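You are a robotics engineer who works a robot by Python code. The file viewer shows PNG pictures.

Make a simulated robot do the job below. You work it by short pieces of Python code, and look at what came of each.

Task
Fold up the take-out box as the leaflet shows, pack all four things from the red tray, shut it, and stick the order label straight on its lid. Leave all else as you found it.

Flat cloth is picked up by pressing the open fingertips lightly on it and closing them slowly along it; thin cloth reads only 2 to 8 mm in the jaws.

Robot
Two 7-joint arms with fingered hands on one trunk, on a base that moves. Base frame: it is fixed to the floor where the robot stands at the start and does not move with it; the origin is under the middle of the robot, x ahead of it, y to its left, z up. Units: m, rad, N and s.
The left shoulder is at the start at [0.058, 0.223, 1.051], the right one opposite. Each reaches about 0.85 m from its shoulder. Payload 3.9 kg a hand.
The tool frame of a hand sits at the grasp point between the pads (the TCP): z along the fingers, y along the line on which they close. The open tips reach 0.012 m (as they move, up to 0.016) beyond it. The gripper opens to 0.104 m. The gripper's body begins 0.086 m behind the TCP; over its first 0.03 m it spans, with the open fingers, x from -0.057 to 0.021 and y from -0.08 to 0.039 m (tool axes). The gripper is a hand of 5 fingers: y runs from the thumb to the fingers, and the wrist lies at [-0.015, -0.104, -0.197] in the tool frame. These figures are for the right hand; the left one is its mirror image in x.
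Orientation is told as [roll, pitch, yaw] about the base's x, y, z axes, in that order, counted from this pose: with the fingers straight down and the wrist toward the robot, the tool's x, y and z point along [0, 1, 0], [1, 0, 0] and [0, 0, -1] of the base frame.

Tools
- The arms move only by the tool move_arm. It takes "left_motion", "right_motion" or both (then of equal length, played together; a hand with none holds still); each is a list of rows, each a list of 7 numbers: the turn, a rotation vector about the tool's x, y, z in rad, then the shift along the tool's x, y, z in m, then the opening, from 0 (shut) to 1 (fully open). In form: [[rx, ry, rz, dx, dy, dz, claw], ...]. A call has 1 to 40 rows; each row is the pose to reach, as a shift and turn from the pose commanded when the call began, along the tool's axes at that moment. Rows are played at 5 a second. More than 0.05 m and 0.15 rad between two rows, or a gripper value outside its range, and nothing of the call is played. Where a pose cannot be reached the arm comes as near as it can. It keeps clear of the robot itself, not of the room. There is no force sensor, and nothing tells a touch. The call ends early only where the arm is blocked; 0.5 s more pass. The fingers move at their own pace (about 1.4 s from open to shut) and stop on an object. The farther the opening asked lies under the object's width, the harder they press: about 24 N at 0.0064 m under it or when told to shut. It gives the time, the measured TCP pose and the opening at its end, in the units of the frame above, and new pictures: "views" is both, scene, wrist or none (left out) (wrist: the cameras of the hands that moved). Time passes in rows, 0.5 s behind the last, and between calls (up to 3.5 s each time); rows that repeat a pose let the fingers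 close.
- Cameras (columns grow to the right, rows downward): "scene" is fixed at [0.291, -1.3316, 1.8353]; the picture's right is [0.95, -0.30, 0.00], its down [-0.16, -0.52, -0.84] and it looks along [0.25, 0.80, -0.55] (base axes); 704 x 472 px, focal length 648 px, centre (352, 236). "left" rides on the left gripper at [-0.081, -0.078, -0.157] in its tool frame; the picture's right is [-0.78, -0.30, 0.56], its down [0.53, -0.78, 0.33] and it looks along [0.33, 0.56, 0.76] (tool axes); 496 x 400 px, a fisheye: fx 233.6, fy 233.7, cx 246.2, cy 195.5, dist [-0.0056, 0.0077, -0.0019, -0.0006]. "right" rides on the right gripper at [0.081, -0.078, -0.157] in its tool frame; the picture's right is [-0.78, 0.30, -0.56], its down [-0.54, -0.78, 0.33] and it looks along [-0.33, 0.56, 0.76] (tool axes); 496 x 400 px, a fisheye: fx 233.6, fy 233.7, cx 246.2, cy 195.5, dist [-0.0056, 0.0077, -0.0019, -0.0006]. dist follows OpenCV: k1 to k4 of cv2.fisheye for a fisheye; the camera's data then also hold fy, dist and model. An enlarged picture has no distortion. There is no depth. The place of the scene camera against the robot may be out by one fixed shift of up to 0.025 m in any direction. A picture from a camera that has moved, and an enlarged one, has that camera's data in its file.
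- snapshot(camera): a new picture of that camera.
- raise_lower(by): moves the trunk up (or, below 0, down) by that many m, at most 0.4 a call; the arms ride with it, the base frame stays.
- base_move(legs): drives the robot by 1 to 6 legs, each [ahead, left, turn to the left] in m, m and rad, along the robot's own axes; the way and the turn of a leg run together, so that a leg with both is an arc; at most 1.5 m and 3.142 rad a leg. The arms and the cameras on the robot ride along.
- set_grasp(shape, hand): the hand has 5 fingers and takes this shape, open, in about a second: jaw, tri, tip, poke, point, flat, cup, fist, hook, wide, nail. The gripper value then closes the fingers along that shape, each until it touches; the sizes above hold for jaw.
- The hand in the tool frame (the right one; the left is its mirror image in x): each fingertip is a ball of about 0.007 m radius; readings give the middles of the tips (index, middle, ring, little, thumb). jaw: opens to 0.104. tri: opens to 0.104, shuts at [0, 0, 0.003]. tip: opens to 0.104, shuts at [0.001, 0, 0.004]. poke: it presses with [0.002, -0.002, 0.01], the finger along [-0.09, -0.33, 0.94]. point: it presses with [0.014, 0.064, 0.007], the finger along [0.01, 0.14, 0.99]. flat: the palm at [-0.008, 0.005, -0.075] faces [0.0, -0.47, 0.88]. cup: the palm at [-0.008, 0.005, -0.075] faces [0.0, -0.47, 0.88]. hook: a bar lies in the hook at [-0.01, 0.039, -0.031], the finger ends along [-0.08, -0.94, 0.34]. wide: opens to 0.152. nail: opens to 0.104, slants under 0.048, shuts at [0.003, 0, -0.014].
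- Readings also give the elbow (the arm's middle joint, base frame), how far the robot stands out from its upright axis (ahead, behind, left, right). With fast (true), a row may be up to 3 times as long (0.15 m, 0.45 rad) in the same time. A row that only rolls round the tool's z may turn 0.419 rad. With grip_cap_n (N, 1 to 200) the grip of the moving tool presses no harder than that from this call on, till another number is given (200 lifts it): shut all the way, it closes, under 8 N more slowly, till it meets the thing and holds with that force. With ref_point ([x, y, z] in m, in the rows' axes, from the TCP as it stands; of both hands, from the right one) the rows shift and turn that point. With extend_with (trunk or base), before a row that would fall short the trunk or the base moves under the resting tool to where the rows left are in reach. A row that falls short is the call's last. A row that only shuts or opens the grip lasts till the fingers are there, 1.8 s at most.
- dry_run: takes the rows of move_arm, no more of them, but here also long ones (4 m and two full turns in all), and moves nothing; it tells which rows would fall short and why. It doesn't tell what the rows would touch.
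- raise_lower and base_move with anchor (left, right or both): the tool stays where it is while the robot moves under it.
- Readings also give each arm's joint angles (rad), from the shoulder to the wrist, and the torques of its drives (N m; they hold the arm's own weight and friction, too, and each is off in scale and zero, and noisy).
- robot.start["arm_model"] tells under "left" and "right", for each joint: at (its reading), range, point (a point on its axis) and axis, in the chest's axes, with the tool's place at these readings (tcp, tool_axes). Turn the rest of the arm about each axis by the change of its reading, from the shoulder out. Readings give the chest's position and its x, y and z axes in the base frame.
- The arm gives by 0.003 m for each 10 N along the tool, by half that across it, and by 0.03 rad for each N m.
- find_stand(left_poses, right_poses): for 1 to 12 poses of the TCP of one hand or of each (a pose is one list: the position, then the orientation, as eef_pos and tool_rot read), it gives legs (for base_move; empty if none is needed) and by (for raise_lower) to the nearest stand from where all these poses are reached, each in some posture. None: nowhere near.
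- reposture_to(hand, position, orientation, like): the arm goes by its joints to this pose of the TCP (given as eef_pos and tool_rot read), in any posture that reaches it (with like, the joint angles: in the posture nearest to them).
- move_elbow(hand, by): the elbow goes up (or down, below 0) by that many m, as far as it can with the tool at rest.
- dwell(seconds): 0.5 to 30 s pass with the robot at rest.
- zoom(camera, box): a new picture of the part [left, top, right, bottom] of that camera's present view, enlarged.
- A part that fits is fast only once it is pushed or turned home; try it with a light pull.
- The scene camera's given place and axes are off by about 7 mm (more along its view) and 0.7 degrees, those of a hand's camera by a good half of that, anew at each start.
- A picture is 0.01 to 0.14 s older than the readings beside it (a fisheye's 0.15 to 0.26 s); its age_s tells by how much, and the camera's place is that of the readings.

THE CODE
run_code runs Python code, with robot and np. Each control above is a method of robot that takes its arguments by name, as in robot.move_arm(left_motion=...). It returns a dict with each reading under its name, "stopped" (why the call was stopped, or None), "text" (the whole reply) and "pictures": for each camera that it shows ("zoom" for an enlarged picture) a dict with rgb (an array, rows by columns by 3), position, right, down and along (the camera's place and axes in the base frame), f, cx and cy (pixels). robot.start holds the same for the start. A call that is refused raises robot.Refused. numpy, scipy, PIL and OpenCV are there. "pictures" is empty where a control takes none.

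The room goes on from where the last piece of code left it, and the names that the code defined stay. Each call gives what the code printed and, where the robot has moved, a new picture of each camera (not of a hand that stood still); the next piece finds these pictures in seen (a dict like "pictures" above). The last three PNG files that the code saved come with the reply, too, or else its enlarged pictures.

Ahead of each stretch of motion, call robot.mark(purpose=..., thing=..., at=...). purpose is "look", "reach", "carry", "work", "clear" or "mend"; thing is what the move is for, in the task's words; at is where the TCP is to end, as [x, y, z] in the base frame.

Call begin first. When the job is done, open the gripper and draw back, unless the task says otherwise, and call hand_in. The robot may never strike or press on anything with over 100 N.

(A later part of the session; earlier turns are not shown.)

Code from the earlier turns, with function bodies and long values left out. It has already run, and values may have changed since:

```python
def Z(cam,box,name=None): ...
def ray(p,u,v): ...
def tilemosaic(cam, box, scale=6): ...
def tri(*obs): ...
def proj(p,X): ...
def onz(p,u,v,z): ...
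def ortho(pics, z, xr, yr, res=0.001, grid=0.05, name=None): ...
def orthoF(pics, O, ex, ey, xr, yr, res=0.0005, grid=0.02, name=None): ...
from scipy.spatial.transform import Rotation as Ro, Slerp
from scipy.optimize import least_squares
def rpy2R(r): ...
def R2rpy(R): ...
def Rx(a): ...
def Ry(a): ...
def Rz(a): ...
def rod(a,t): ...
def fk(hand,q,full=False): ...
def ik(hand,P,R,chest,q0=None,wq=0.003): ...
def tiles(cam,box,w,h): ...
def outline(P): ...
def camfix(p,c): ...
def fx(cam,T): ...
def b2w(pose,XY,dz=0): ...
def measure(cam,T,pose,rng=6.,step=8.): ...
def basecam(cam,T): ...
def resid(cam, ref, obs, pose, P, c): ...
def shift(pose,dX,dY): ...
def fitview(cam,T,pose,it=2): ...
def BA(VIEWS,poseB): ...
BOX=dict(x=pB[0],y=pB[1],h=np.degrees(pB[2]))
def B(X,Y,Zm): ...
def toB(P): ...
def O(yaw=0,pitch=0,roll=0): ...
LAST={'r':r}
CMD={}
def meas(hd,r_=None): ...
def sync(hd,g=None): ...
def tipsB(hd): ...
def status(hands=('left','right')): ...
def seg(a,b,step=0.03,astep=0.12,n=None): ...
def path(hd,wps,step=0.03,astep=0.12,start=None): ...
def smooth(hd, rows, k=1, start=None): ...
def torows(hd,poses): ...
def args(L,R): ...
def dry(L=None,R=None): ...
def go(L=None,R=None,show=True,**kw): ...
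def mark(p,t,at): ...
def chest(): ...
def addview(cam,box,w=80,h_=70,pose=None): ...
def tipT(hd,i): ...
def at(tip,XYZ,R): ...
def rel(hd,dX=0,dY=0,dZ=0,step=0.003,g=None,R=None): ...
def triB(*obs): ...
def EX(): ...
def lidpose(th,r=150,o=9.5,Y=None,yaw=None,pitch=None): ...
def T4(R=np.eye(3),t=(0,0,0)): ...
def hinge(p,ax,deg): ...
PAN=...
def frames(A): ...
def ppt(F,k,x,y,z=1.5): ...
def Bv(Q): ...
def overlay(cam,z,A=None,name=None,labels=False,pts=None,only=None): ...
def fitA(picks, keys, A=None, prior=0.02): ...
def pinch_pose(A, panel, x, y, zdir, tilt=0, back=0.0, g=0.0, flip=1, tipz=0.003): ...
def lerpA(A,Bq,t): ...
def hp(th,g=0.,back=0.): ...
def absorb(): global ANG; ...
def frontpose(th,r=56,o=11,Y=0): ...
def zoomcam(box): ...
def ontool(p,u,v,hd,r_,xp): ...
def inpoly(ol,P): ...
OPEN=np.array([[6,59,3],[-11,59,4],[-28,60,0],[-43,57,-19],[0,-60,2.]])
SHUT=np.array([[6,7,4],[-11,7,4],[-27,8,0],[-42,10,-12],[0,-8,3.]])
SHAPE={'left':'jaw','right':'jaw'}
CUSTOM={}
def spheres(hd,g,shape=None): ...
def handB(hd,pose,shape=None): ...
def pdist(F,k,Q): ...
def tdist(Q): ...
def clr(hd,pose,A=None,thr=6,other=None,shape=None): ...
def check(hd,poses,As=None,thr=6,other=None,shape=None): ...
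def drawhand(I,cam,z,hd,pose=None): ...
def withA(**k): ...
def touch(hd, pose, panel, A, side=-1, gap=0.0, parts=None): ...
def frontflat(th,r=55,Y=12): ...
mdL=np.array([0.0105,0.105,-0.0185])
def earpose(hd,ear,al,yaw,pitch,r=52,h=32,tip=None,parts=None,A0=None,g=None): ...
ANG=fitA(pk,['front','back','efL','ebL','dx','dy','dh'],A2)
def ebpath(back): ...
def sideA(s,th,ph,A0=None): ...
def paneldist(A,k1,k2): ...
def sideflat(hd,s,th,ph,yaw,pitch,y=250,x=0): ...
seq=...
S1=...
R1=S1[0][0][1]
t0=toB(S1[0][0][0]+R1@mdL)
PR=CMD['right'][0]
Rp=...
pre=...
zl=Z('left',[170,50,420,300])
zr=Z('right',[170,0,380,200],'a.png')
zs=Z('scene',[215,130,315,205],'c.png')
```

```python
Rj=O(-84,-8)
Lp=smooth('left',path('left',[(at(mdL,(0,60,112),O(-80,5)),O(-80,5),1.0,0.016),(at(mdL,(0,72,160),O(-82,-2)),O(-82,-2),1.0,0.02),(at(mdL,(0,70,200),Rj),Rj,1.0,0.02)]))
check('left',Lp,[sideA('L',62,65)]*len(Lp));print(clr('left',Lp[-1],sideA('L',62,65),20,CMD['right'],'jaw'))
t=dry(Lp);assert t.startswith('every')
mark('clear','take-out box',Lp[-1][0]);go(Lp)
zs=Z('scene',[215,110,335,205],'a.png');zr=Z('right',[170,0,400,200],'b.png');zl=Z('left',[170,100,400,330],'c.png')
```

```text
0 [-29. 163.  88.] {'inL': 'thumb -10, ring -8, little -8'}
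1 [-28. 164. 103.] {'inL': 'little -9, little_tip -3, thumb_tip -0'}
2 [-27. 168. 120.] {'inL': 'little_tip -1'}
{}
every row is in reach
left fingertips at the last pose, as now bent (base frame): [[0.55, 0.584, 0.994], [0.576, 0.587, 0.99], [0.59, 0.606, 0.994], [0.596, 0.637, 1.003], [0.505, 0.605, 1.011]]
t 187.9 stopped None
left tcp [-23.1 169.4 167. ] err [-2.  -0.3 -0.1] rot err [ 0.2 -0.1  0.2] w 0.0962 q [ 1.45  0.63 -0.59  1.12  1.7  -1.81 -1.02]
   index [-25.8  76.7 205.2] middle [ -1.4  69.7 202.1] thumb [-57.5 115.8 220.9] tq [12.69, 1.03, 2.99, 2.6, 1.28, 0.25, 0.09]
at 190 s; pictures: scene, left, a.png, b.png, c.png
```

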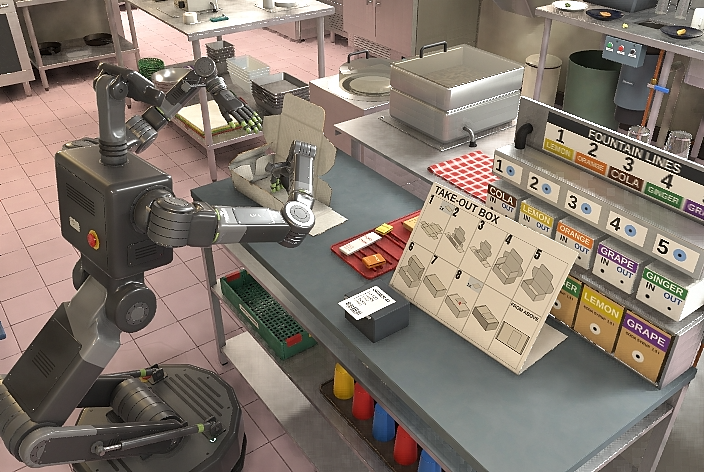

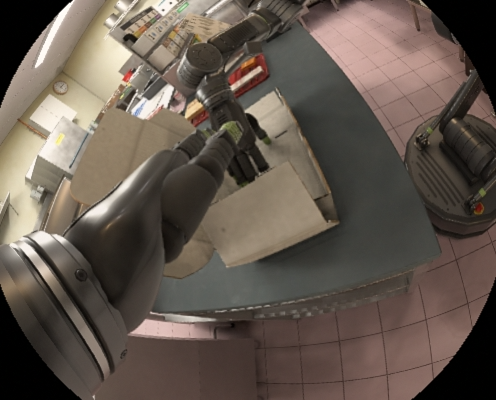

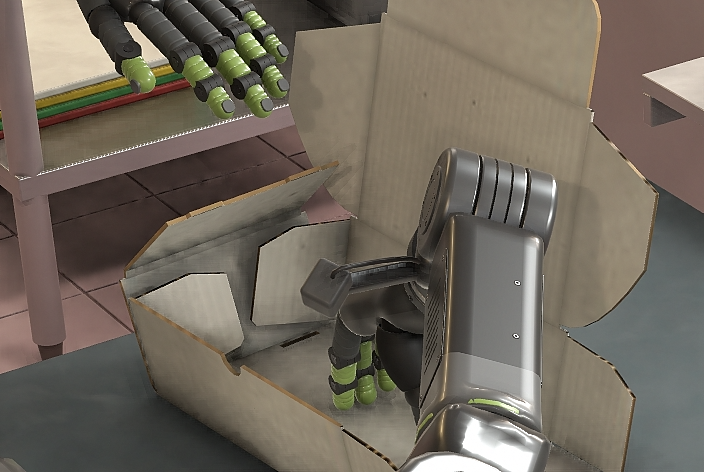

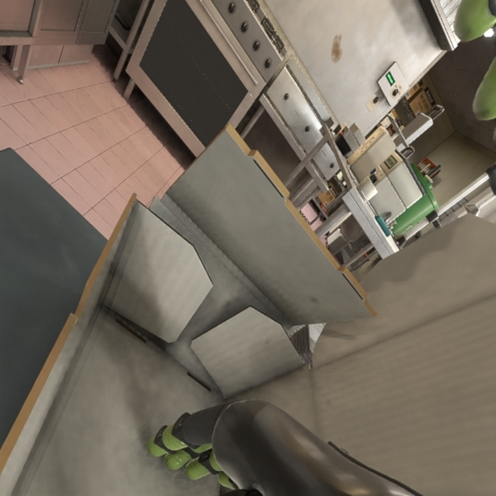

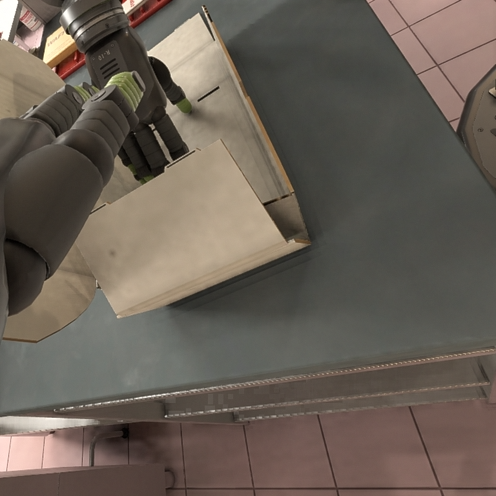

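```python
pk=[('right',zr,u,v,k,x,y) for u,v,k,x,y in [(228,126,'inL',-68.4,279.4),(373,316,'inL',68.4,279.4),(153,196,'sideL',-75.4,196.5),(135,195,'front',-152.3,115),(193,247,'efL',-147.2,160),(213,287,'efL',-134,185),(252,306,'ebL',147.3,160),(116,318,'floor',-54,111.8),(209,391,'floor',54,111.8),(312,367,'back',152.7,115)]]
pk+=[('left',zl,u,v,k,x,y) for u,v,k,x,y in [(221,139,'inL',-68.4,279.4),(117,318,'sideL',75.4,196.5),(294,241,'sideL',-75.4,196.5),(311,243,'floor',-75,117),(198,101,'floor',-23.5,-111.8),(219,87,'floor',-54,-111.8)]]
pk+=[('scene',zs,u,v,k,x,y) for u,v,k,x,y in [(167,222,'inL',-68.4,279.4),(338,161,'inL',68.4,279.4),(122,280,'sideL',-75.4,196.5),(157,394,'floor',-75,117),(225,274,'efL',-147.2,160),(296,226,'ebL',147.3,160),(258,247,'ebL',134,185),(296,32,'dustL',266.8,176.2),(384,14,'lid',298,106.5),(590,108,'lid',298,-106.5)]]
ANG=fitA(pk,['front','back','efL','ebL','sideL','rimL','inL','dustL','dx','dy','dh'],sideA('L',62,70))
overlay('right',zr,name='b.png');overlay('left',zl,name='c.png');overlay('scene',zs,name='a.png')
```

```text
{'front': np.float64(79.9), 'back': np.float64(77.6), 'efL': np.float64(95.5), 'ebL': np.float64(83.4), 'sideL': np.float64(68.4), 'rimL': np.float64(22.0), 'inL': np.float64(45.9), 'dustL': np.float64(16.4), 'dx': np.float64(0.2), 'dy': np.float64(-0.5), 'dh': np.float64(0.1)} res [ 0.5  1.8  2.2  0.9  1.6  1.8 25.5  3.7  1.7  3.7  0.2  0.9  0.4  0.8
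  1.7  1.9  0.7  0.2  1.6  0.6 22.9  3.1  1.3  1.   0.9  1.4]
at 190 s; pictures: b.png, c.png, a.png
```

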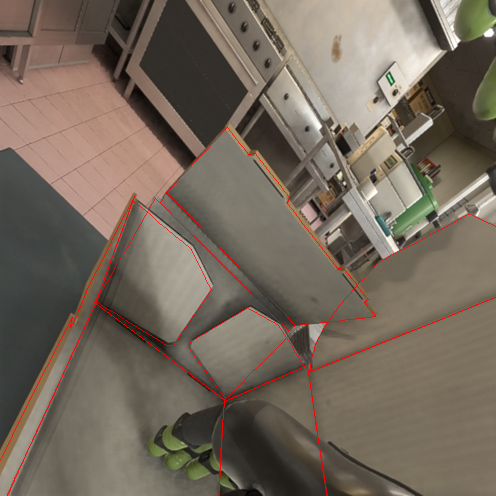

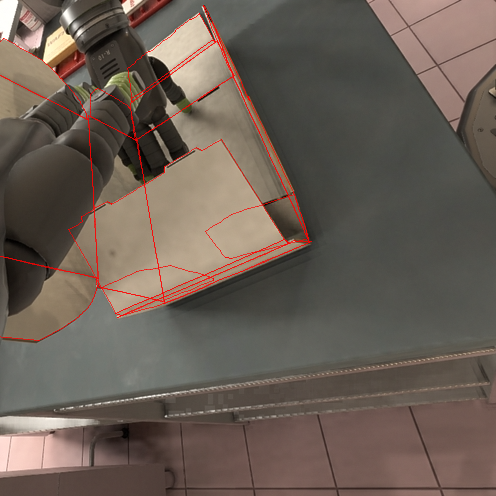

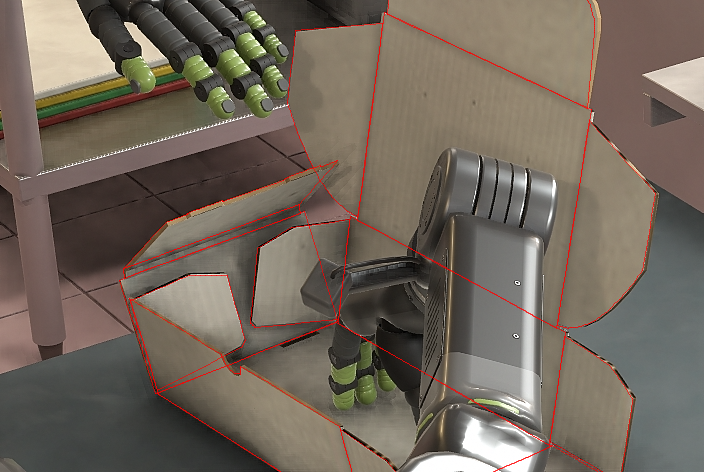

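```python
def rollpose(hd,s,th,ph,rf,ht=None,pitch=None,X=-11,yaw=88,gap=0.):
    sg=1 if s=='L' else -1;A=sideA(s,th,ph);F=frames(A)
    f=ppt(F,'in'+s,X,sg*(203.6+rf),-8.0-gap)
    if ht is None:
        D=119.;p=pitch;u=np.array([0,-sg*np.cos(np.radians(p)),-np.sin(np.radians(p))]);t=f-u*D
    else:
        t=ppt(F,'side'+s,X,sg*(117+ht),-8.0);D=np.linalg.norm(f-t);p=-np.degrees(np.arctan2(f[2]-t[2],abs(f[1]-t[1])))
    R=O(-sg*yaw,p);return (Bv((f+t)/2)-R[:,2]*0.003,R,float(np.clip((D-15)/104,0,1))),A,p
def rollseq(hd,s,th0,ph0):
    Q=[rollpose(hd,s,th0,ph0,56,pitch=-22),rollpose(hd,s,(th0+90)/2-3,ph0+4,56,pitch=-22),rollpose(hd,s,84,ph0+10,56,pitch=-21),rollpose(hd,s,90,ph0+19,56,pitch=-19)]
    a=rollpose(hd,s,90,100,56,ht=48);b=Q[-1];Q[-1]=((b[0][0]+(a[0][0]-b[0][0])*0,b[0][1],1.0),b[1],b[2])
    m=rollpose(hd,s,90,100,56,ht=50);
    for ph,rf,ht,ex_ in [(96,56,54,22),(106,56,52,10),(116,56,48,2),(127,56,44,0),(138,56,38,0),(149,57,33,0),(159,58,29,0),(167,59,26,0),(174,61,23,0),(180,62,21,0)]:
        (P,R,g),A,p=rollpose(hd,s,90,ph,rf,ht=ht);Q.append(((P-R[:,1]*ex_/2000,R,g+ex_/104),A,p))
    return Q
LAST['r']=robot.set_grasp(shape='jaw',hand='left');SHAPE['left']='jaw';sync('left',1.0);absorb()
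Q=rollseq('left','L',68,68)
pre=smooth('left',path('left',[(Q[0][0][0]+[0,0,0.028],Q[0][0][1],1.0,0.022),(Q[0][0][0]+[0,0,0.006],Q[0][0][1],1.0,0.012)]))
check('left',pre);check('left',[e[0] for e in Q],[e[1] for e in Q]);print([(round(e[2]),round(e[0][2],2)) for e in Q]);dry(pre+[e[0] for e in Q])
```

```text
4 [-11. 168. 114.] {'inL': 'middle_tip 3, index_tip 3'}
0 [-11. 168. 108.] {'inL': 'middle_tip -1, index_tip -0, ring_tip 3'}
1 [-11. 147. 103.] {'inL': 'middle_tip -1, index_tip -1, ring_tip 3'}
2 [-11. 128.  94.] {'inL': 'middle_tip -1, index_tip -1, ring_tip 3'}
3 [-11. 114.  82.] {'inL': 'middle_tip -2, index_tip -1, ring_tip 3'}
4 [-11. 102.  70.] {'inL': 'middle_tip -2, index_tip -1, ring_tip 2'}
5 [-11.  96.  67.] {'inL': 'middle_tip -2, index_tip -1, ring_tip 2'}
6 [-11.  93.  62.] {'sideL': 'thumb_tip 2, thumb 4', 'rimL': 'thumb 6', 'inL': 'middle_tip -2, index_tip -1, ring_tip 2'}
7 [-11.  94.  55.] {'sideL': 'thumb_tip 0, thumb 1', 'rimL': 'thumb 3', 'inL': 'middle_tip -2, index_tip -1, ring_tip 1'}
8 [-11.  97.  47.] {'sideL': 'thumb_tip 0, thumb 1', 'rimL': 'thumb 3', 'inL': 'middle_tip -2, index_tip -1, ring_tip 1'}
9 [-11. 100.  40.] {'sideL': 'thumb_tip 0, thumb 0', 'rimL': 'thumb 0', 'inL': 'middle_tip -2, index_tip -1, ring_tip 0'}
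10 [-11. 104.  34.] {'sideL': 'thumb -1, thumb_tip -0', 'rimL': 'thumb -1', 'inL': 'middle_tip -2, index_tip -1, ring_tip 0'}
11 [-11. 107.  30.] {'sideL': 'thumb -2, thumb_tip -0', 'rimL': 'thumb -2', 'inL': 'middle_tip -2, index_tip -1, ring_tip -0'}
12 [-11. 110.  26.] {'efL': 'index_tip 5, middle_tip 5', 'sideL': 'thumb -4, thumb_tip -0', 'rimL': 'thumb -4', 'inL': 'middle_tip -2, index_tip -1, ring_tip -0'}
13 [-11. 113.  24.] {'efL': 'index_tip -2, middle_tip 0, index 3', 'sideL': 'thumb -5, thumb_tip -0, middle_tip 6', 'rimL': 'thumb -4', 'inL': 'middle_tip -2, index_tip -1, ring_tip -1'}
[(-22, 1.0), (-22, 1.0), (-21, 1.0), (-19, 1.0), (-25, 0.83), (-20, 0.68), (-15, 0.57), (-11, 0.5), (-8, 0.45), (-5, 0.38), (-1, 0.3), (2, 0.23), (5, 0.17), (8, 0.11)]
every row is in reach
left fingertips at the last pose, as now bent (base frame): [[0.568, 0.567, 0.803], [0.584, 0.574, 0.802], [0.6, 0.581, 0.806], [0.613, 0.589, 0.825], [0.521, 0.675, 0.82]]
at 194 s; pictures: scene
```

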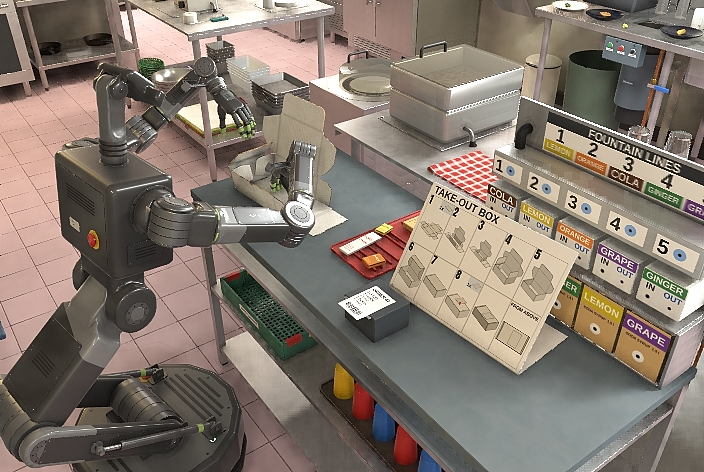

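```python
def rollseq(hd,s,th0,ph0,X=-11,yaw=88):
    kw=dict(X=X,yaw=yaw)
    Q=[rollpose(hd,s,th0,ph0,56,pitch=-22,**kw),rollpose(hd,s,(th0+90)/2-3,ph0+4,56,pitch=-22,**kw),rollpose(hd,s,84,ph0+10,56,pitch=-22,**kw),rollpose(hd,s,90,ph0+19,56,pitch=-22,**kw)]
    for ph,rf,ht,ex_ in [(96,56,56,24),(106,56,53,12),(116,56,48,3),(127,56,42,0),(138,55,35,0),(149,55,29,0),(159,55,24,0),(167,56,21,0),(174,58,18,0),(180,60,17,0)]:
        (P,R,g),A,p=rollpose(hd,s,90,ph,rf,ht=ht,**kw);Q.append(((P-R[:,1]*ex_/2000,R,g+ex_/104),A,p))
    return Q
Q=rollseq('left','L',68,68);check('left',[e[0] for e in Q[8:]],[e[1] for e in Q[8:]],thr=3);print([(round(e[2]),round(e[0][2],2)) for e in Q])
rows=[e[0] for e in Q]
mark('work','take-out box',rows[-1][0]);go(pre+rows[:10],grip_cap_n=15)
zr=Z('right',[170,0,380,200],'a.png');overlay('right',zr,Q[9][1],name='b.png');zs=Z('scene',[215,130,315,205],'c.png')
```

```text
0 [-11.  97.  46.] {'sideL': 'thumb_tip 0, thumb 2', 'inL': 'middle_tip -2, index_tip -1, ring_tip 1'}
1 [-11. 101.  39.] {'sideL': 'thumb_tip 0, thumb 3', 'inL': 'middle_tip -2, index_tip -1, ring_tip 0'}
2 [-11. 105.  33.] {'sideL': 'thumb_tip 0', 'inL': 'middle_tip -2, index_tip -1, ring_tip -0'}
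3 [-11. 108.  29.] {'sideL': 'thumb_tip 0', 'inL': 'middle_tip -1, index_tip -1, ring_tip -1'}
4 [-11. 111.  25.] {'sideL': 'thumb_tip 0', 'rimL': 'little 0', 'inL': 'middle_tip -1, little_tip -1, ring_tip -1'}
5 [-11. 114.  23.] {'efL': 'index_tip -1, middle_tip 0, index 0', 'sideL': 'thumb_tip -0', 'rimL': 'little 0', 'inL': 'little_tip -2, middle_tip -1, ring_tip -1'}
[(-22, 1.0), (-22, 1.0), (-22, 1.0), (-22, 1.0), (-24, 0.84), (-19, 0.7), (-15, 0.58), (-12, 0.51), (-12, 0.45), (-11, 0.37), (-11, 0.3), (-10, 0.23), (-9, 0.17), (-5, 0.11)]
t 198.4 stopped None
left tcp [-10.6  95.9  52.8] err [ 0.4 -4.7 14.2] rot err [-1.8 -1.9 -0.5] w 0.069 q [ 1.22  0.51 -0.61  1.12  1.67 -1.61 -1.18]
   index [-16.   49.5  58.8] middle [ 1.7 48.6 61.1] thumb [-10.8 131.5  40.8] tq [4.47, 4.39, -2.15, -0.01, -4.07, -1.14, -0.12]
at 200 s; pictures: scene, left, a.png, b.png, c.png
```

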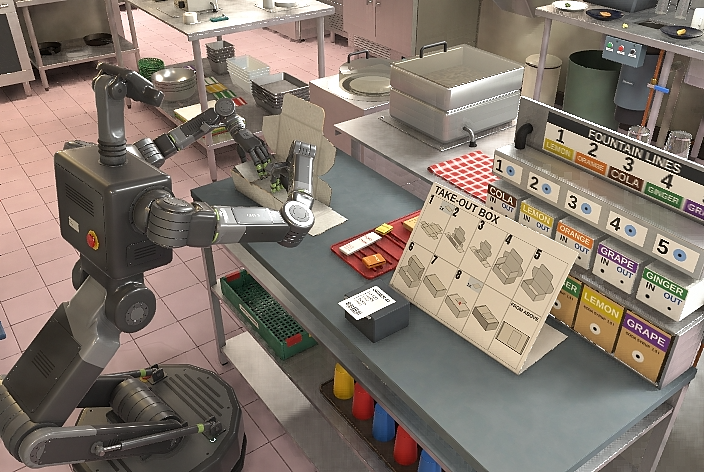

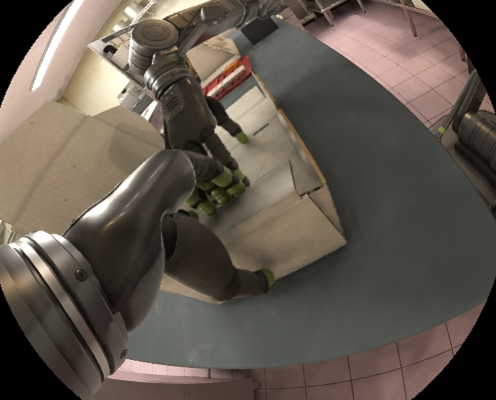

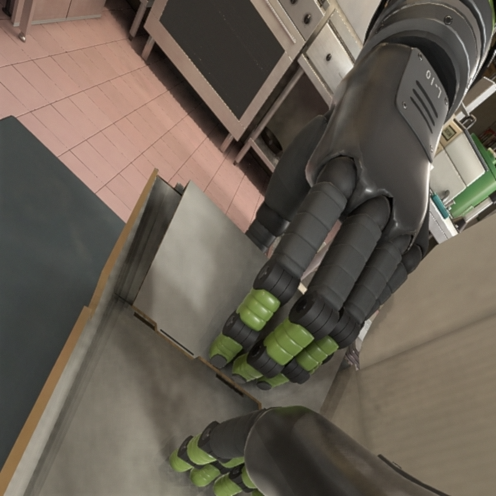

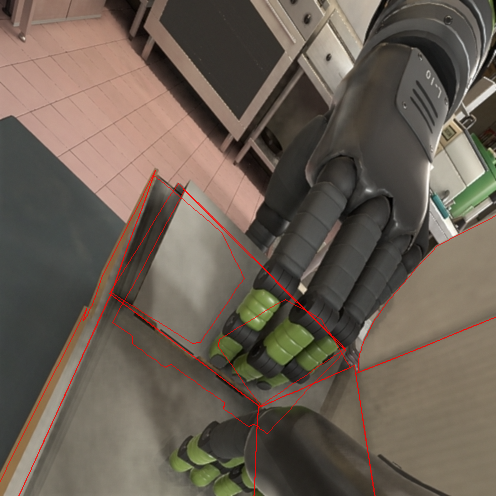

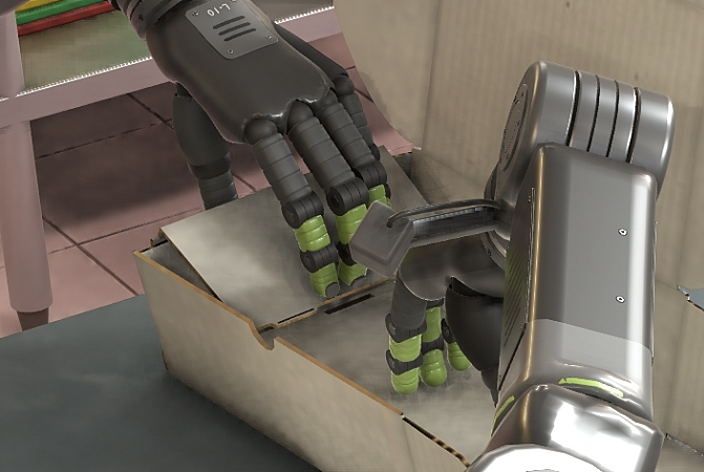

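```python
zs=Z('scene',[228,158,258,180],'a.png');zr=Z('right',[222,40,282,100],'b.png');zl=Z('left',[270,150,345,225],'c.png');status()
```

```text
t 198.4 stopped None
left tcp [-10.6  95.9  52.8] err [ 0.4 -4.7 14.2] rot err [-1.8 -1.9 -0.5] w 0.069 q [ 1.22  0.51 -0.61  1.12  1.67 -1.61 -1.18]
   index [-16.   49.5  58.8] middle [ 1.7 48.6 61.1] thumb [-10.8 131.5  40.8] tq [4.47, 4.39, -2.15, -0.01, -4.07, -1.14, -0.12]
right tcp [ -1.7 -51.9  13.1] err [-0.3  2.1  4.8] rot err [ 1.1 -0.1  0.3] w 0.0903 q [ 1.35  0.25 -1.04  1.21  1.42 -1.23 -0.61]
   index [ 0.8  6.4 12.5] middle [17.1  6.6 10.9] thumb [  -9.1 -107.4   10.4] tq [11.82, 2.34, 1.71, -0.23, -0.9, -0.89, 0.06]
at 204 s; pictures: a.png, b.png, c.png
```

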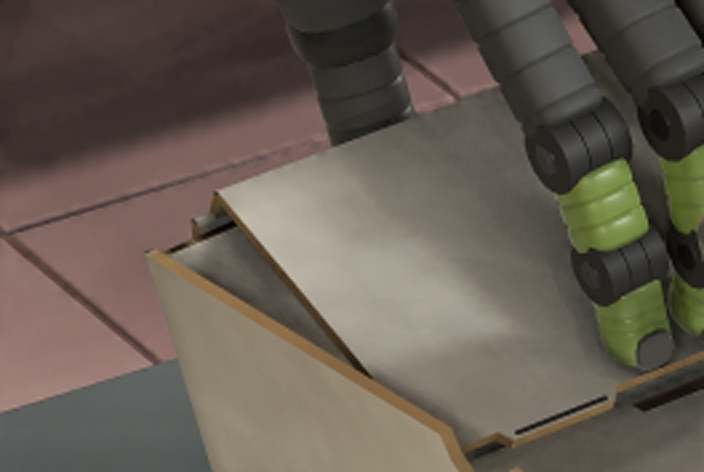

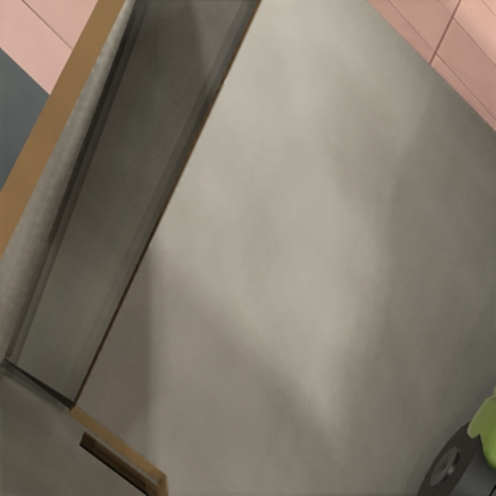

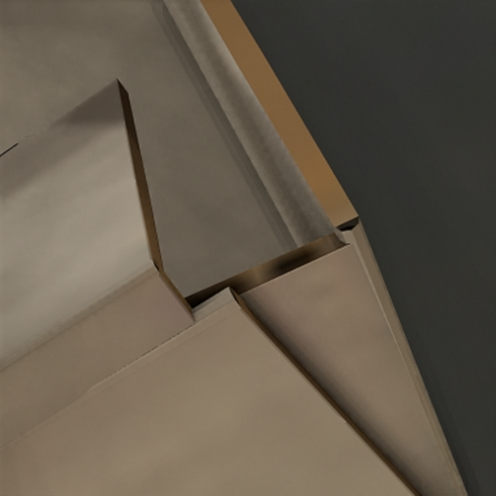

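```python
def fitZ(picks,keys,A=None,prior=0.01):
    A=dict(A or ANG);x0=np.array([A[k] for k in keys])
    def f(x):
        A.update(zip(keys,x));F=frames(A);o=[]
        for cam,z,u,v,k,px,py,pz in picks:
            p=fx(cam,z);o+=list(np.cross(Bv(ppt(F,k,px,py,pz))-p['position'],ray(p,u,v))*1000)
        return np.r_[o,prior*(x-x0)]
    s=least_squares(f,x0,loss='soft_l1');f(s.x)
    print({k:round(A[k],1) for k in keys},'res',np.linalg.norm(s.fun[:3*len(picks)].reshape(-1,3),axis=1).round(1));return A
pk=[('left',zl,118,80,'inL',-68.4,279.4,0),('left',zl,152,262,'inL',-71.3,203.6,0),('left',zl,193,320,'rimL',-71.6,196.5,0),('left',zl,229,290,'sideL',-75.4,196.5,0),('left',zl,358,218,'front',-152.3,115,0)]
An=fitZ(pk,['front','sideL','rimL','inL','dx','dy','dz'],sideA('L',90,118))
pk=[('scene',zs,218,191,'inL',-71.3,203.6,0),('scene',zs,193,221,'sideL',-75.4,196.5,0),('scene',zs,148,252,'front',-152.3,115,0),('scene',zs,503,434,'inL',-54,279.4,0),('scene',zs,618,386,'inL',-24,279.4,0)]
An2=fitZ(pk,['front','rimL','inL','dx','dy'],An)
print(triB(('left',zl,152,262),('scene',zs,218,191)),triB(('left',zl,229,290),('scene',zs,193,221)),triB(('left',zl,358,218),('scene',zs,148,252)))
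z1=Z('right',[290,95,370,175],'a.png');z2=Z('scene',[255,150,285,172],'b.png');z3=Z('left',[150,220,240,310],'c.png')
```

```text
{'front': np.float64(79.3), 'sideL': np.float64(89.4), 'rimL': np.float64(70.8), 'inL': np.float64(46.4), 'dx': np.float64(3.5), 'dy': np.float64(-6.8), 'dz': np.float64(-7.3)} res [0.1 0.9 0.5 2.  0. ]
{'front': np.float64(80.6), 'rimL': np.float64(41.9), 'inL': np.float64(76.7), 'dx': np.float64(7.5), 'dy': np.float64(10.7)} res [1.1 1.  0.9 1.1 0.1]
(array([-70.2, 113.7,  86.9]), array([0.5, 0.5])) (array([-74.7, 116.6,  80.7]), array([0.8, 0.8])) (array([-87.5, 114.9,  78.4]), array([0.2, 0.2]))
at 207 s; pictures: a.png, b.png, c.png
```

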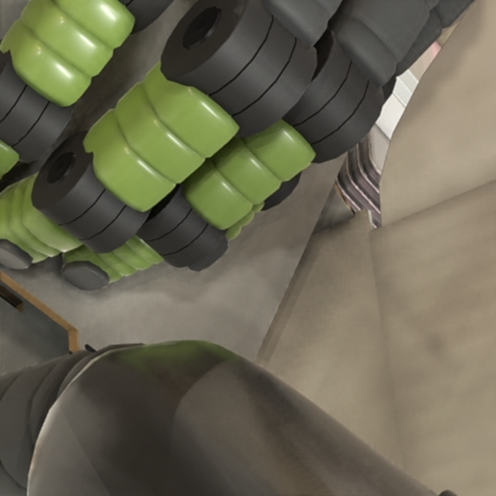

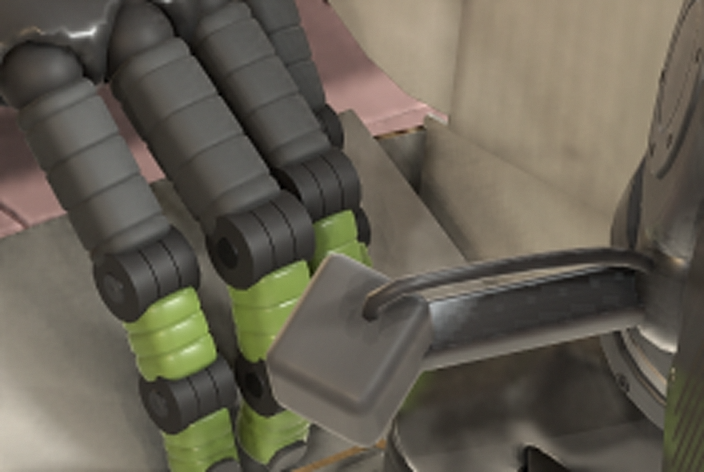

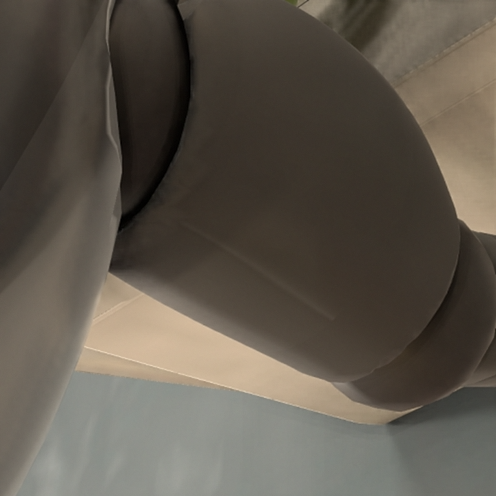

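```python
ANG.update(sideL=90.,rimL=28.,inL=90.)
WO=np.array([[8,83,-13],[-11,84,-12],[-29,83,-17],[-45,72,-35],[0,-83,-13.]])
def widetips(g):
    w=g*152
    return SHUT+(OPEN-SHUT)*w/104 if w<104 else OPEN+(WO-OPEN)*(w-104)/48
CUSTOM['wide']=widetips
Pm,Rm=meas('left');Lp=path('left',[(Pm-[0,0,0.002],Rm,CMD['left'][2],0.005)])
Rw=O(14,0,65)
Rp=path('right',[(B(-4,-56,60),O(82,0),1.0,0.025),(B(-12,-80,112),O(75,0,5),1.0,0.025)])
Rp=smooth('right',Rp+path('right',[(B(-15,-190,125),O(40,0,35),1.0,0.03),(B(12,-232,88),Rw,1.0,0.03)],start=Rp[-1],astep=0.14))
check('right',Rp,thr=10,other=[Lp[-1]]);print(clr('right',Rp[-1],thr=20,shape='wide'));dry(Lp,Rp)
q=np.array(LAST['r']['right_joint angles'])
for e in Rp[::3]+[(B(0,-150,58),O(0,0,65))]:
    q,er,mg=ik('right',e[0],e[1],chest(),q);print(round(er,3),round(mg,2),q.round(2),'elbow',toB(chest()[0]+chest()[1]@fk('right',q,True)[2][3]).round(0))
```

```text
{}
every row is in reach
left fingertips at the last pose, as now bent (base frame): [[0.571, 0.562, 0.848], [0.586, 0.569, 0.849], [0.6, 0.58, 0.851], [0.609, 0.593, 0.862], [0.54, 0.638, 0.829]]
right fingertips at the last pose, as now bent (base frame): [[0.759, 0.361, 0.879], [0.763, 0.358, 0.863], [0.77, 0.35, 0.85], [0.782, 0.33, 0.843], [0.673, 0.287, 0.875]]
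0.0 0.64 [ 1.38  0.24 -1.05  1.19  1.43 -1.27 -0.59] elbow [-210. -371.  158.]
0.0 0.66 [ 1.45  0.27 -1.01  1.24  1.47 -1.35 -0.49] elbow [-205. -379.  182.]
0.0 0.61 [ 1.47  0.36 -0.95  1.3   1.53 -1.4  -0.28] elbow [-210. -411.  190.]
0.0 0.64 [ 1.38  0.53 -0.85  1.37  1.62 -1.37 -0.01] elbow [-234. -463.  172.]
0.0 0.75 [ 1.24  0.67 -0.75  1.42  1.71 -1.25  0.2 ] elbow [-269. -507.  149.]
0.0 0.99 [ 1.    0.74 -0.62  1.44  1.82 -1.02  0.32] elbow [-311. -529.  108.]
0.0 0.77 [ 0.72  0.59 -0.52  1.75  1.16 -0.74  0.94] elbow [-347. -491.   35.]
at 209 s; pictures: scene
```

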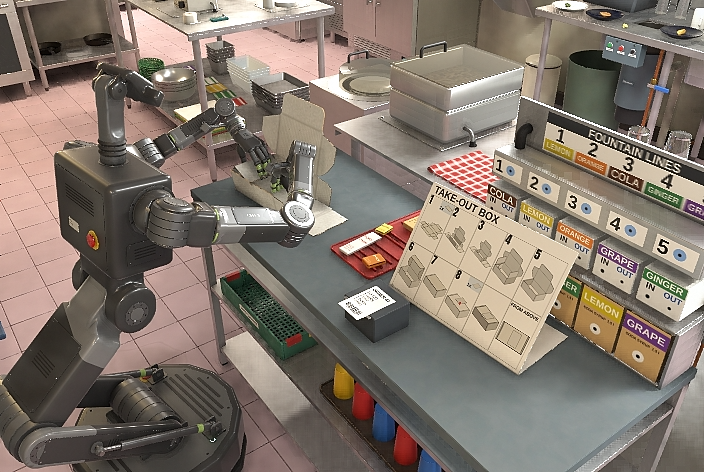

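```python
mark('reach','take-out box',Rp[-1][0]);go(Lp,Rp)
LAST['r']=robot.set_grasp(shape='wide',hand='right');SHAPE['right']='wide';sync('right',1.0);print(LAST['r']['right_fingertips'],toB(np.array(LAST['r']['right_elbow'])).round(0))
zr=Z('right',[20,60,330,370]);overlay('right',zr,name='a.png');zs=Z('scene',[215,120,365,240]);drawhand(overlay('scene',zs),'scene',zs,'right').save('b.png')
```

```text
t 214.0 stopped None
left tcp [-10.9  92.4  53.6] err [-0.3 -3.5  2.8] rot err [-0.5 -0.4 -0.4] w 0.0669 q [ 1.22  0.51 -0.6   1.14  1.68 -1.62 -1.18]
   index [-15.6  49.9  59.5] middle [ 0.5 49.3 59.8] thumb [-10.9 127.9  41.3] tq [10.71, 2.15, 1.72, 2.32, -0.27, -0.25, -0.02]
right tcp [  14.4 -233.3   86.1] err [ 2.4 -1.3 -1.9] rot err [ 0.1 -0.1  0. ] w 0.1012 q [ 0.91  0.76 -0.56  1.47  1.86 -0.94  0.35]
   index [  69.7 -215.4   90.3] middle [  71.8 -219.7   74.4] thumb [ -44.3 -246.4   85.1] tq [13.89, 6.05, 7.07, 3.35, 0.68, 0.69, -0.1]
[[0.0063, 0.0824, -0.0137], [-0.0109, 0.0807, -0.0112], [-0.0277, 0.0807, -0.0135], [-0.0452, 0.0739, -0.034], [0.0003, -0.0832, -0.0153]] [-326. -536.   95.]
at 216 s; pictures: scene, right, left, a.png, b.png
```

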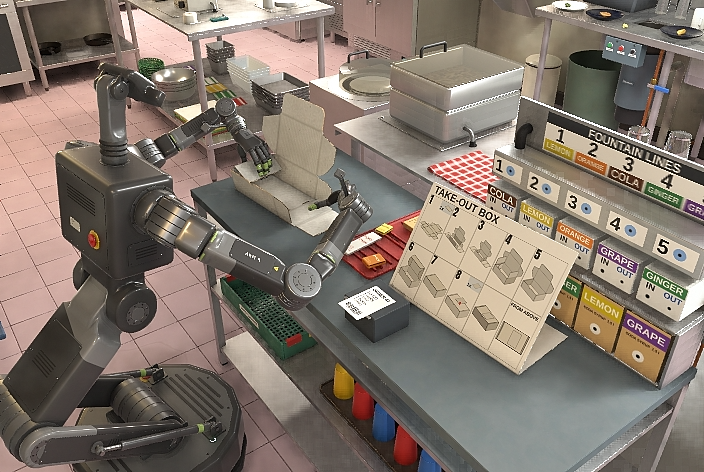

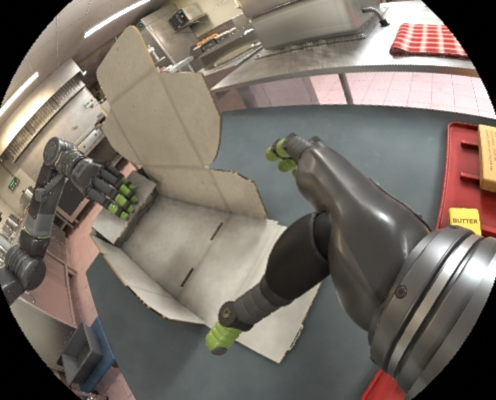

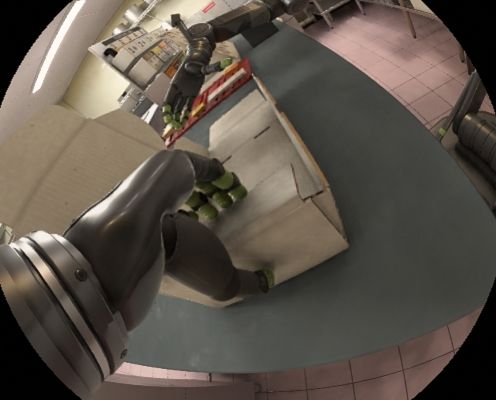

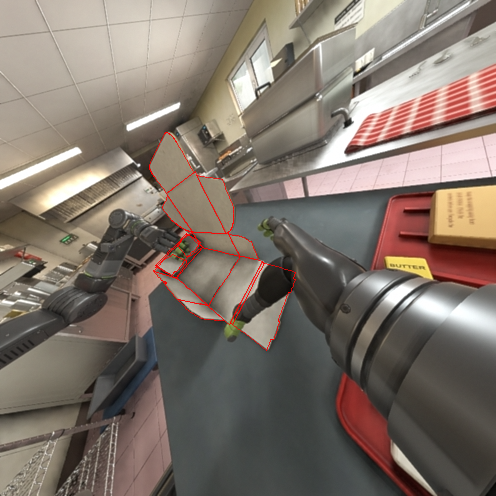

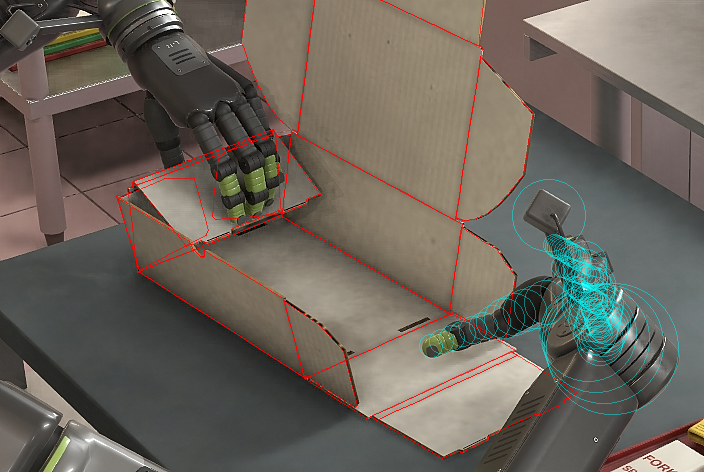

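```python
WO=np.array([[6.3,82.4,-13.7],[-10.9,80.7,-11.2],[-27.7,80.7,-13.5],[-45,74,-34],[0.3,-83.2,-15.3]])
def wp(xyz,psi,g,roll=65):
    R=O(psi,0,roll);return (at(widetips(g)[0]/1000,xyz,R),R,g)
W=[wp((112,-205,66),15,1.),wp((114,-178,63),15,1.),wp((112,-160,62),15,1.),wp((98,-158,62),15,1.),wp((84,-157,62),15,1.),wp((71,-156,62),15,1.),wp((60,-156,62),14,1.),wp((60,-156,62),7,1.),wp((61,-155,62),0,1.),wp((60,-154,62),0,.88),wp((58,-153,62),0,.77),wp((55,-152,62),0,.67),wp((52,-151,62),0,.59)]
def earang(hd,pose,ear,A):
    for a in range(0,130):
        A2=dict(A);A2[ear]=a;n,Q,r_=handB(hd,pose);F=frames(A2)
        L=(np.linalg.inv(F[ear])@np.c_[Q,np.ones(len(Q))].T).T[:,:3];d=pdist(F,ear,Q)-r_
        inside=inpoly(np.array(PAN[ear][3],float),L[:,:2])&(L[:,2]>1.5)&(L[:,2]<40)
        if d.min()>=0 and not inside.any():return a
Aw=withA(back=84,front=84)
for p in W:
    a=earang('right',p,'ebR',Aw);b=earang('right',p,'efR',Aw);A=dict(Aw);A.update(ebR=a,efR=b)
    print(toB(p[0]+p[1]@widetips(p[2])[4]/1000).round(0),a,b,clr('right',p,A,5,CMD['left']))
print(clr('right',W[2],ANG,8));dry(None,W)
```

```text
[ -47. -252.   61.] 0 0 {}
[ -45. -225.   58.] 0 0 {}
[ -47. -207.   57.] 0 0 {}
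[ -61. -205.   57.] 2 0 {'ebR': 'index 0, middle 2'}
[ -75. -204.   57.] 16 0 {'ebR': 'index 0, index_tip 3'}
[ -88. -203.   57.] 28 0 {'ebR': 'index 0, index_tip 1, middle_tip 4'}
[-100. -200.   57.] 40 0 {'ebR': 'index_tip 1, index 3, middle_tip 5'}
[-104. -180.   57.] 40 0 {'efR': 'thumb 2', 'ebR': 'index_tip 1, index 1, middle_tip 4'}
[-105. -159.   57.] 41 7 {'efR': 'thumb 0', 'ebR': 'index 1, index_tip 1, middle_tip 5'}
[ -88. -158.   57.] 41 17 {'efR': 'thumb 0', 'ebR': 'index_tip 0, index 1, middle_tip 4'}
[ -74. -157.   57.] 44 26 {'efR': 'thumb 0, thumb_tip 2', 'ebR': 'index_tip 0, index 4'}
[ -62. -155.   57.] 48 38 {'efR': 'thumb_tip 1, thumb 4', 'ebR': 'index_tip 0'}
[ -53. -154.   57.] 51 47 {'efR': 'thumb_tip 0', 'ebR': 'index_tip 0'}
{'ebR': 'index 6, middle 7'}
every row is in reach
right fingertips at the last pose, as now bent (base frame): [[0.749, 0.411, 0.858], [0.753, 0.405, 0.842], [0.758, 0.396, 0.828], [0.762, 0.371, 0.821], [0.601, 0.337, 0.853]]
at 219 s; pictures: scene
```

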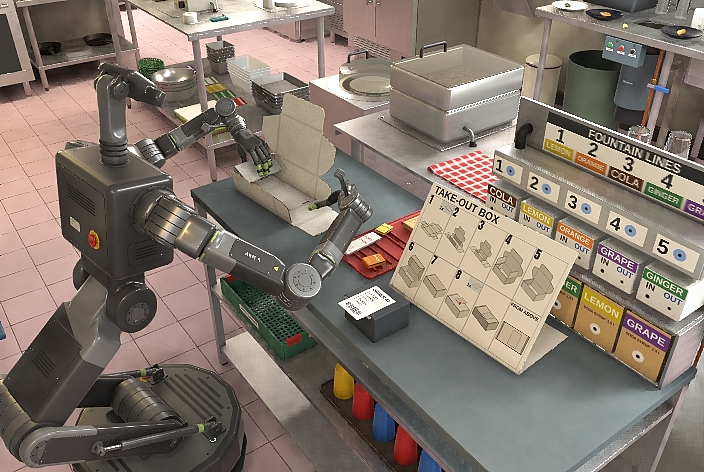

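```python
W=[wp((112,-205,66),15,1.),wp((114,-178,63),15,1.),wp((112,-160,62),15,1.),wp((97,-158,62),15,1.),wp((82,-157,62),15,1.),wp((67,-156,62),15,1.),wp((54,-155,62),14,1.),wp((54,-155,62),7,1.),wp((54,-155,62),0,1.),wp((54,-154,62),0,.87),wp((54,-153,62),0,.76),wp((52,-152,62),0,.66),wp((50,-151,62),0,.58),wp((48,-150,62),0,.54),wp((48,-150,62),0,.54)]
un=rollpose('left','L',90,104,57,ht=46,X=-13)[0]
print(toB(un[0]).round(0),un[2],toB(CMD['left'][0]).round(0),np.degrees(Ro.from_matrix(un[1]@CMD['left'][1].T).as_rotvec()).round(1))
Lp=[CMD['left']]*10+seg(CMD['left'],un,n=3)
mark('work','take-out box',W[-1][0]);go(Lp,W)
zs=Z('scene',[215,120,365,240],'a.png');zr=Z('right',[20,60,280,320],'b.png');zl=Z('left',[200,60,380,240],'c.png')
```

```text
[-13.  91.  67.] 0.6246479090515635 [-11.  96.  51.] [-10.4  -4.3   0.4]
t 223.8 stopped None
left tcp [-12.6  90.9  66.9] err [ 0.4 -0.5 -0. ] rot err [-0.1  0.  -0.1] w 0.0653 q [ 1.16  0.51 -0.5   1.1   1.8  -1.61 -1.21]
   index [-17.4  54.3  80.3] middle [-1.  53.1 80. ] thumb [-12.7 126.7  47.3] tq [12.52, 2.01, 2.89, 3.68, 1.68, 0.23, 0.06]
right tcp [  -2.6 -153.9   55.8] err [-2.6  1.5 -2.2] rot err [-0.  -0.   0.1] w 0.1149 q [ 0.83  0.75 -0.74  1.78  1.2  -0.57  1.06]
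   index [  68.5 -156.7   62.2] middle [  49.1 -155.5   44. ] thumb [ -64.8 -154.3   56.2] tq [12.91, 4.41, 6.55, 3.76, -0.03, 1.08, -0.06]
at 224 s; pictures: scene, right, left, a.png, b.png, c.png
```

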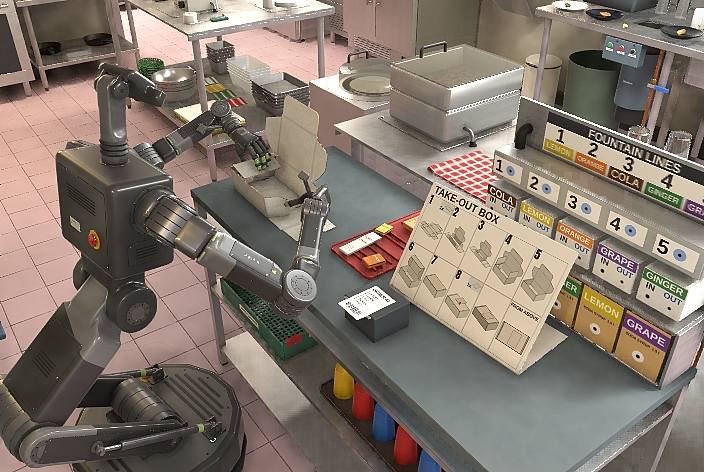

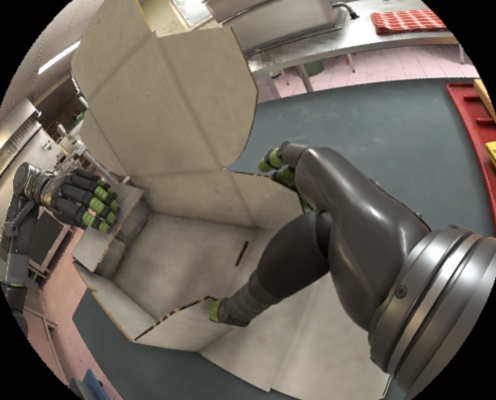

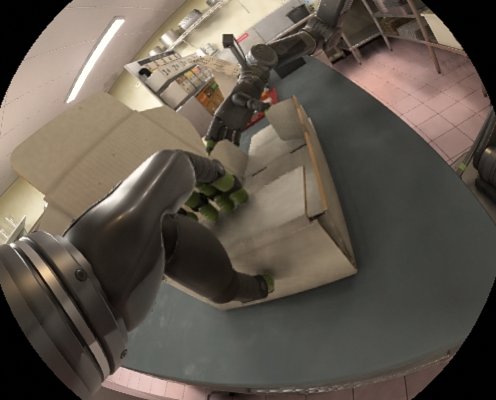

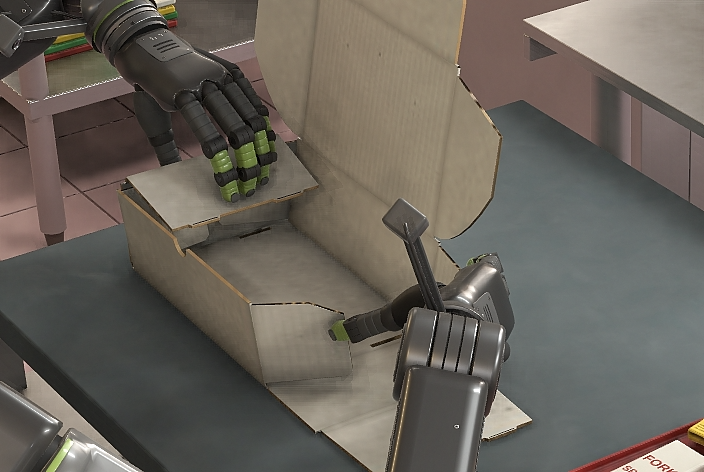

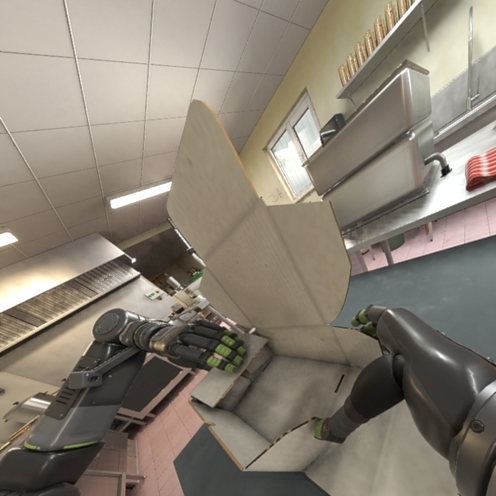

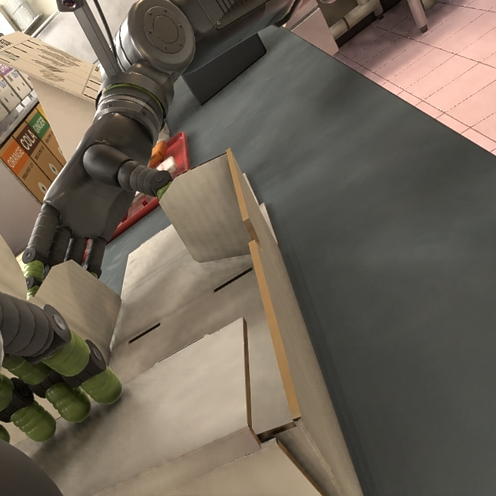

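```python
pk=[('scene',zs,u,v,k,x,y) for u,v,k,x,y in [(119,192,'front',-152.3,115),(252,305,'front',-152.3,-115),(268,387,'floor',-74.5,-116),(135,268,'floor',-74.5,117),(532,420,'inR',68.4,-279.4),(458,68,'lid',298,-106.5),(500,137,'dustR',266.8,-176.2),(492,198,'dustR',216.5,-176.2),(171,229,'inL',-68.4,279.4),(318,184,'inL',68.4,279.4),(343,312,'efR',-134,-185),(352,378,'efR',-79,-183),(371,346,'floor',-54,-111.8),(240,237,'floor',23.5,111.8),(270,228,'floor',54,111.8),(316,433,'sideR',-75.4,-196.5)]]
pk+=[('left',zl,u,v,k,x,y) for u,v,k,x,y in [(228,150,'front',-152.3,-115),(298,418,'front',-152.3,115),(244,318,'inL',-68.4,279.4),(215,291,'floor',-23.5,-111.8),(252,268,'floor',-54,-111.8),(129,343,'floor',54,-111.8),(159,324,'floor',23.5,-111.8),(71,260,'ebR',134,-185),(121,298,'ebR',79,-183),(159,197,'efR',-134,-185),(197,262,'efR',-79,-183)]]
A=withA(dh=-10,front=88,back=85,efR=60,ebR=30,rimL=30,inL=74)
ANG=fitA(pk,['front','back','efR','ebR','inL','sideL','dx','dy','dh'],A)
overlay('scene',zs,name='a.png');overlay('right',zr,name='b.png');overlay('left',zl,name='c.png')
```

```text
{'front': np.float64(84.3), 'back': np.float64(79.7), 'efR': np.float64(56.4), 'ebR': np.float64(8.2), 'inL': np.float64(77.6), 'sideL': np.float64(85.7), 'dx': np.float64(-15.9), 'dy': np.float64(-2.9), 'dh': np.float64(-7.6)} res [ 1.3  1.5  0.8  1.2  2.9  1.   0.4  0.6  0.8  0.4  3.4  2.4 70.2  2.6
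  2.4  0.9  0.1  0.9  0.6  1.9  1.9  1.3  2.1  1.8  1.4  3.4  1.4]
at 224 s; pictures: a.png, b.png, c.png
```

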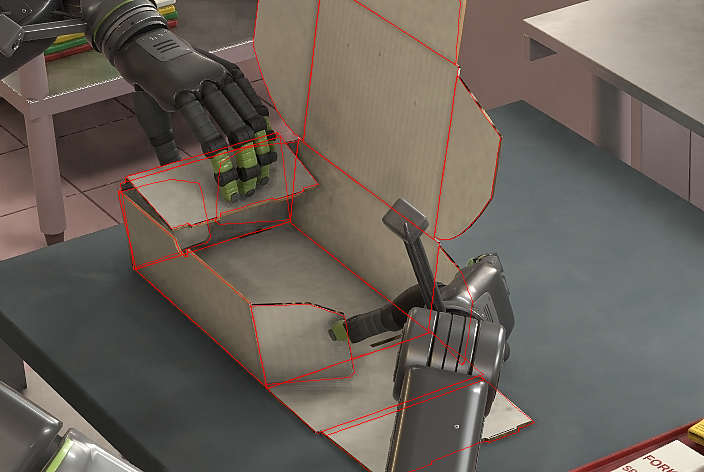

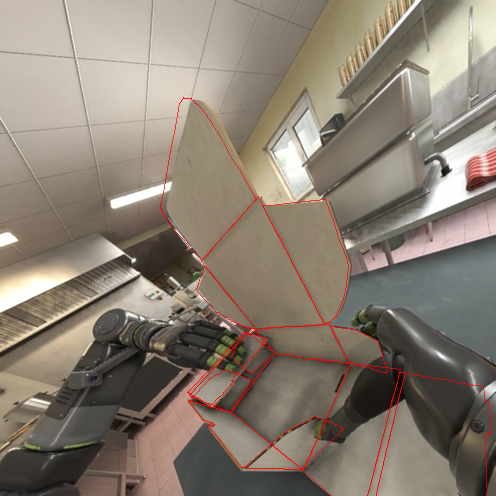

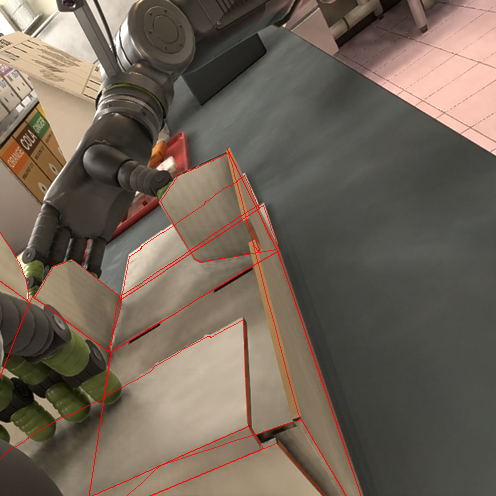

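```python
LAST['r']=robot.dwell(seconds=0.5);absorb();status();print(LAST['r']['right_fingertips'])
zs=Z('scene',[270,170,345,230],'a.png');zr=Z('right',[200,120,340,260],'b.png');zl=Z('left',[195,85,285,175],'c.png')
```

```text
t 224.3 stopped None
left tcp [-9.2 93.4 66.8] err [ 0.4 -0.4 -0.1] rot err [-0.1  0.  -0.1] w 0.0631 q [ 1.16  0.51 -0.5   1.1   1.8  -1.61 -1.21]
   index [-9.2 56.5 80.2] middle [ 7.2 57.4 79.9] thumb [-14.6 128.5  48. ] tq [12.87, 1.89, 2.85, 3.59, 1.66, 0.25, 0.06]
right tcp [  33.1 -148.    56. ] err [-2.8  1.2 -2. ] rot err [-0.  -0.   0.1] w 0.1114 q [ 0.83  0.75 -0.74  1.78  1.2  -0.57  1.06]
   index [ 102.7 -140.7   62.6] middle [  83.  -141.5   44.7] thumb [ -28.1 -156.8   56.1] tq [12.25, 4.9, 6.47, 3.45, 0.0, 1.09, -0.03]
[[0.0051, 0.07, -0.0048], [-0.0103, 0.0504, 0.0045], [-0.0273, 0.0571, 0.0002], [-0.0431, 0.0546, -0.0179], [-0.0001, -0.0618, -0.0005]]
at 224 s; pictures: scene, right, a.png, b.png, c.png
```

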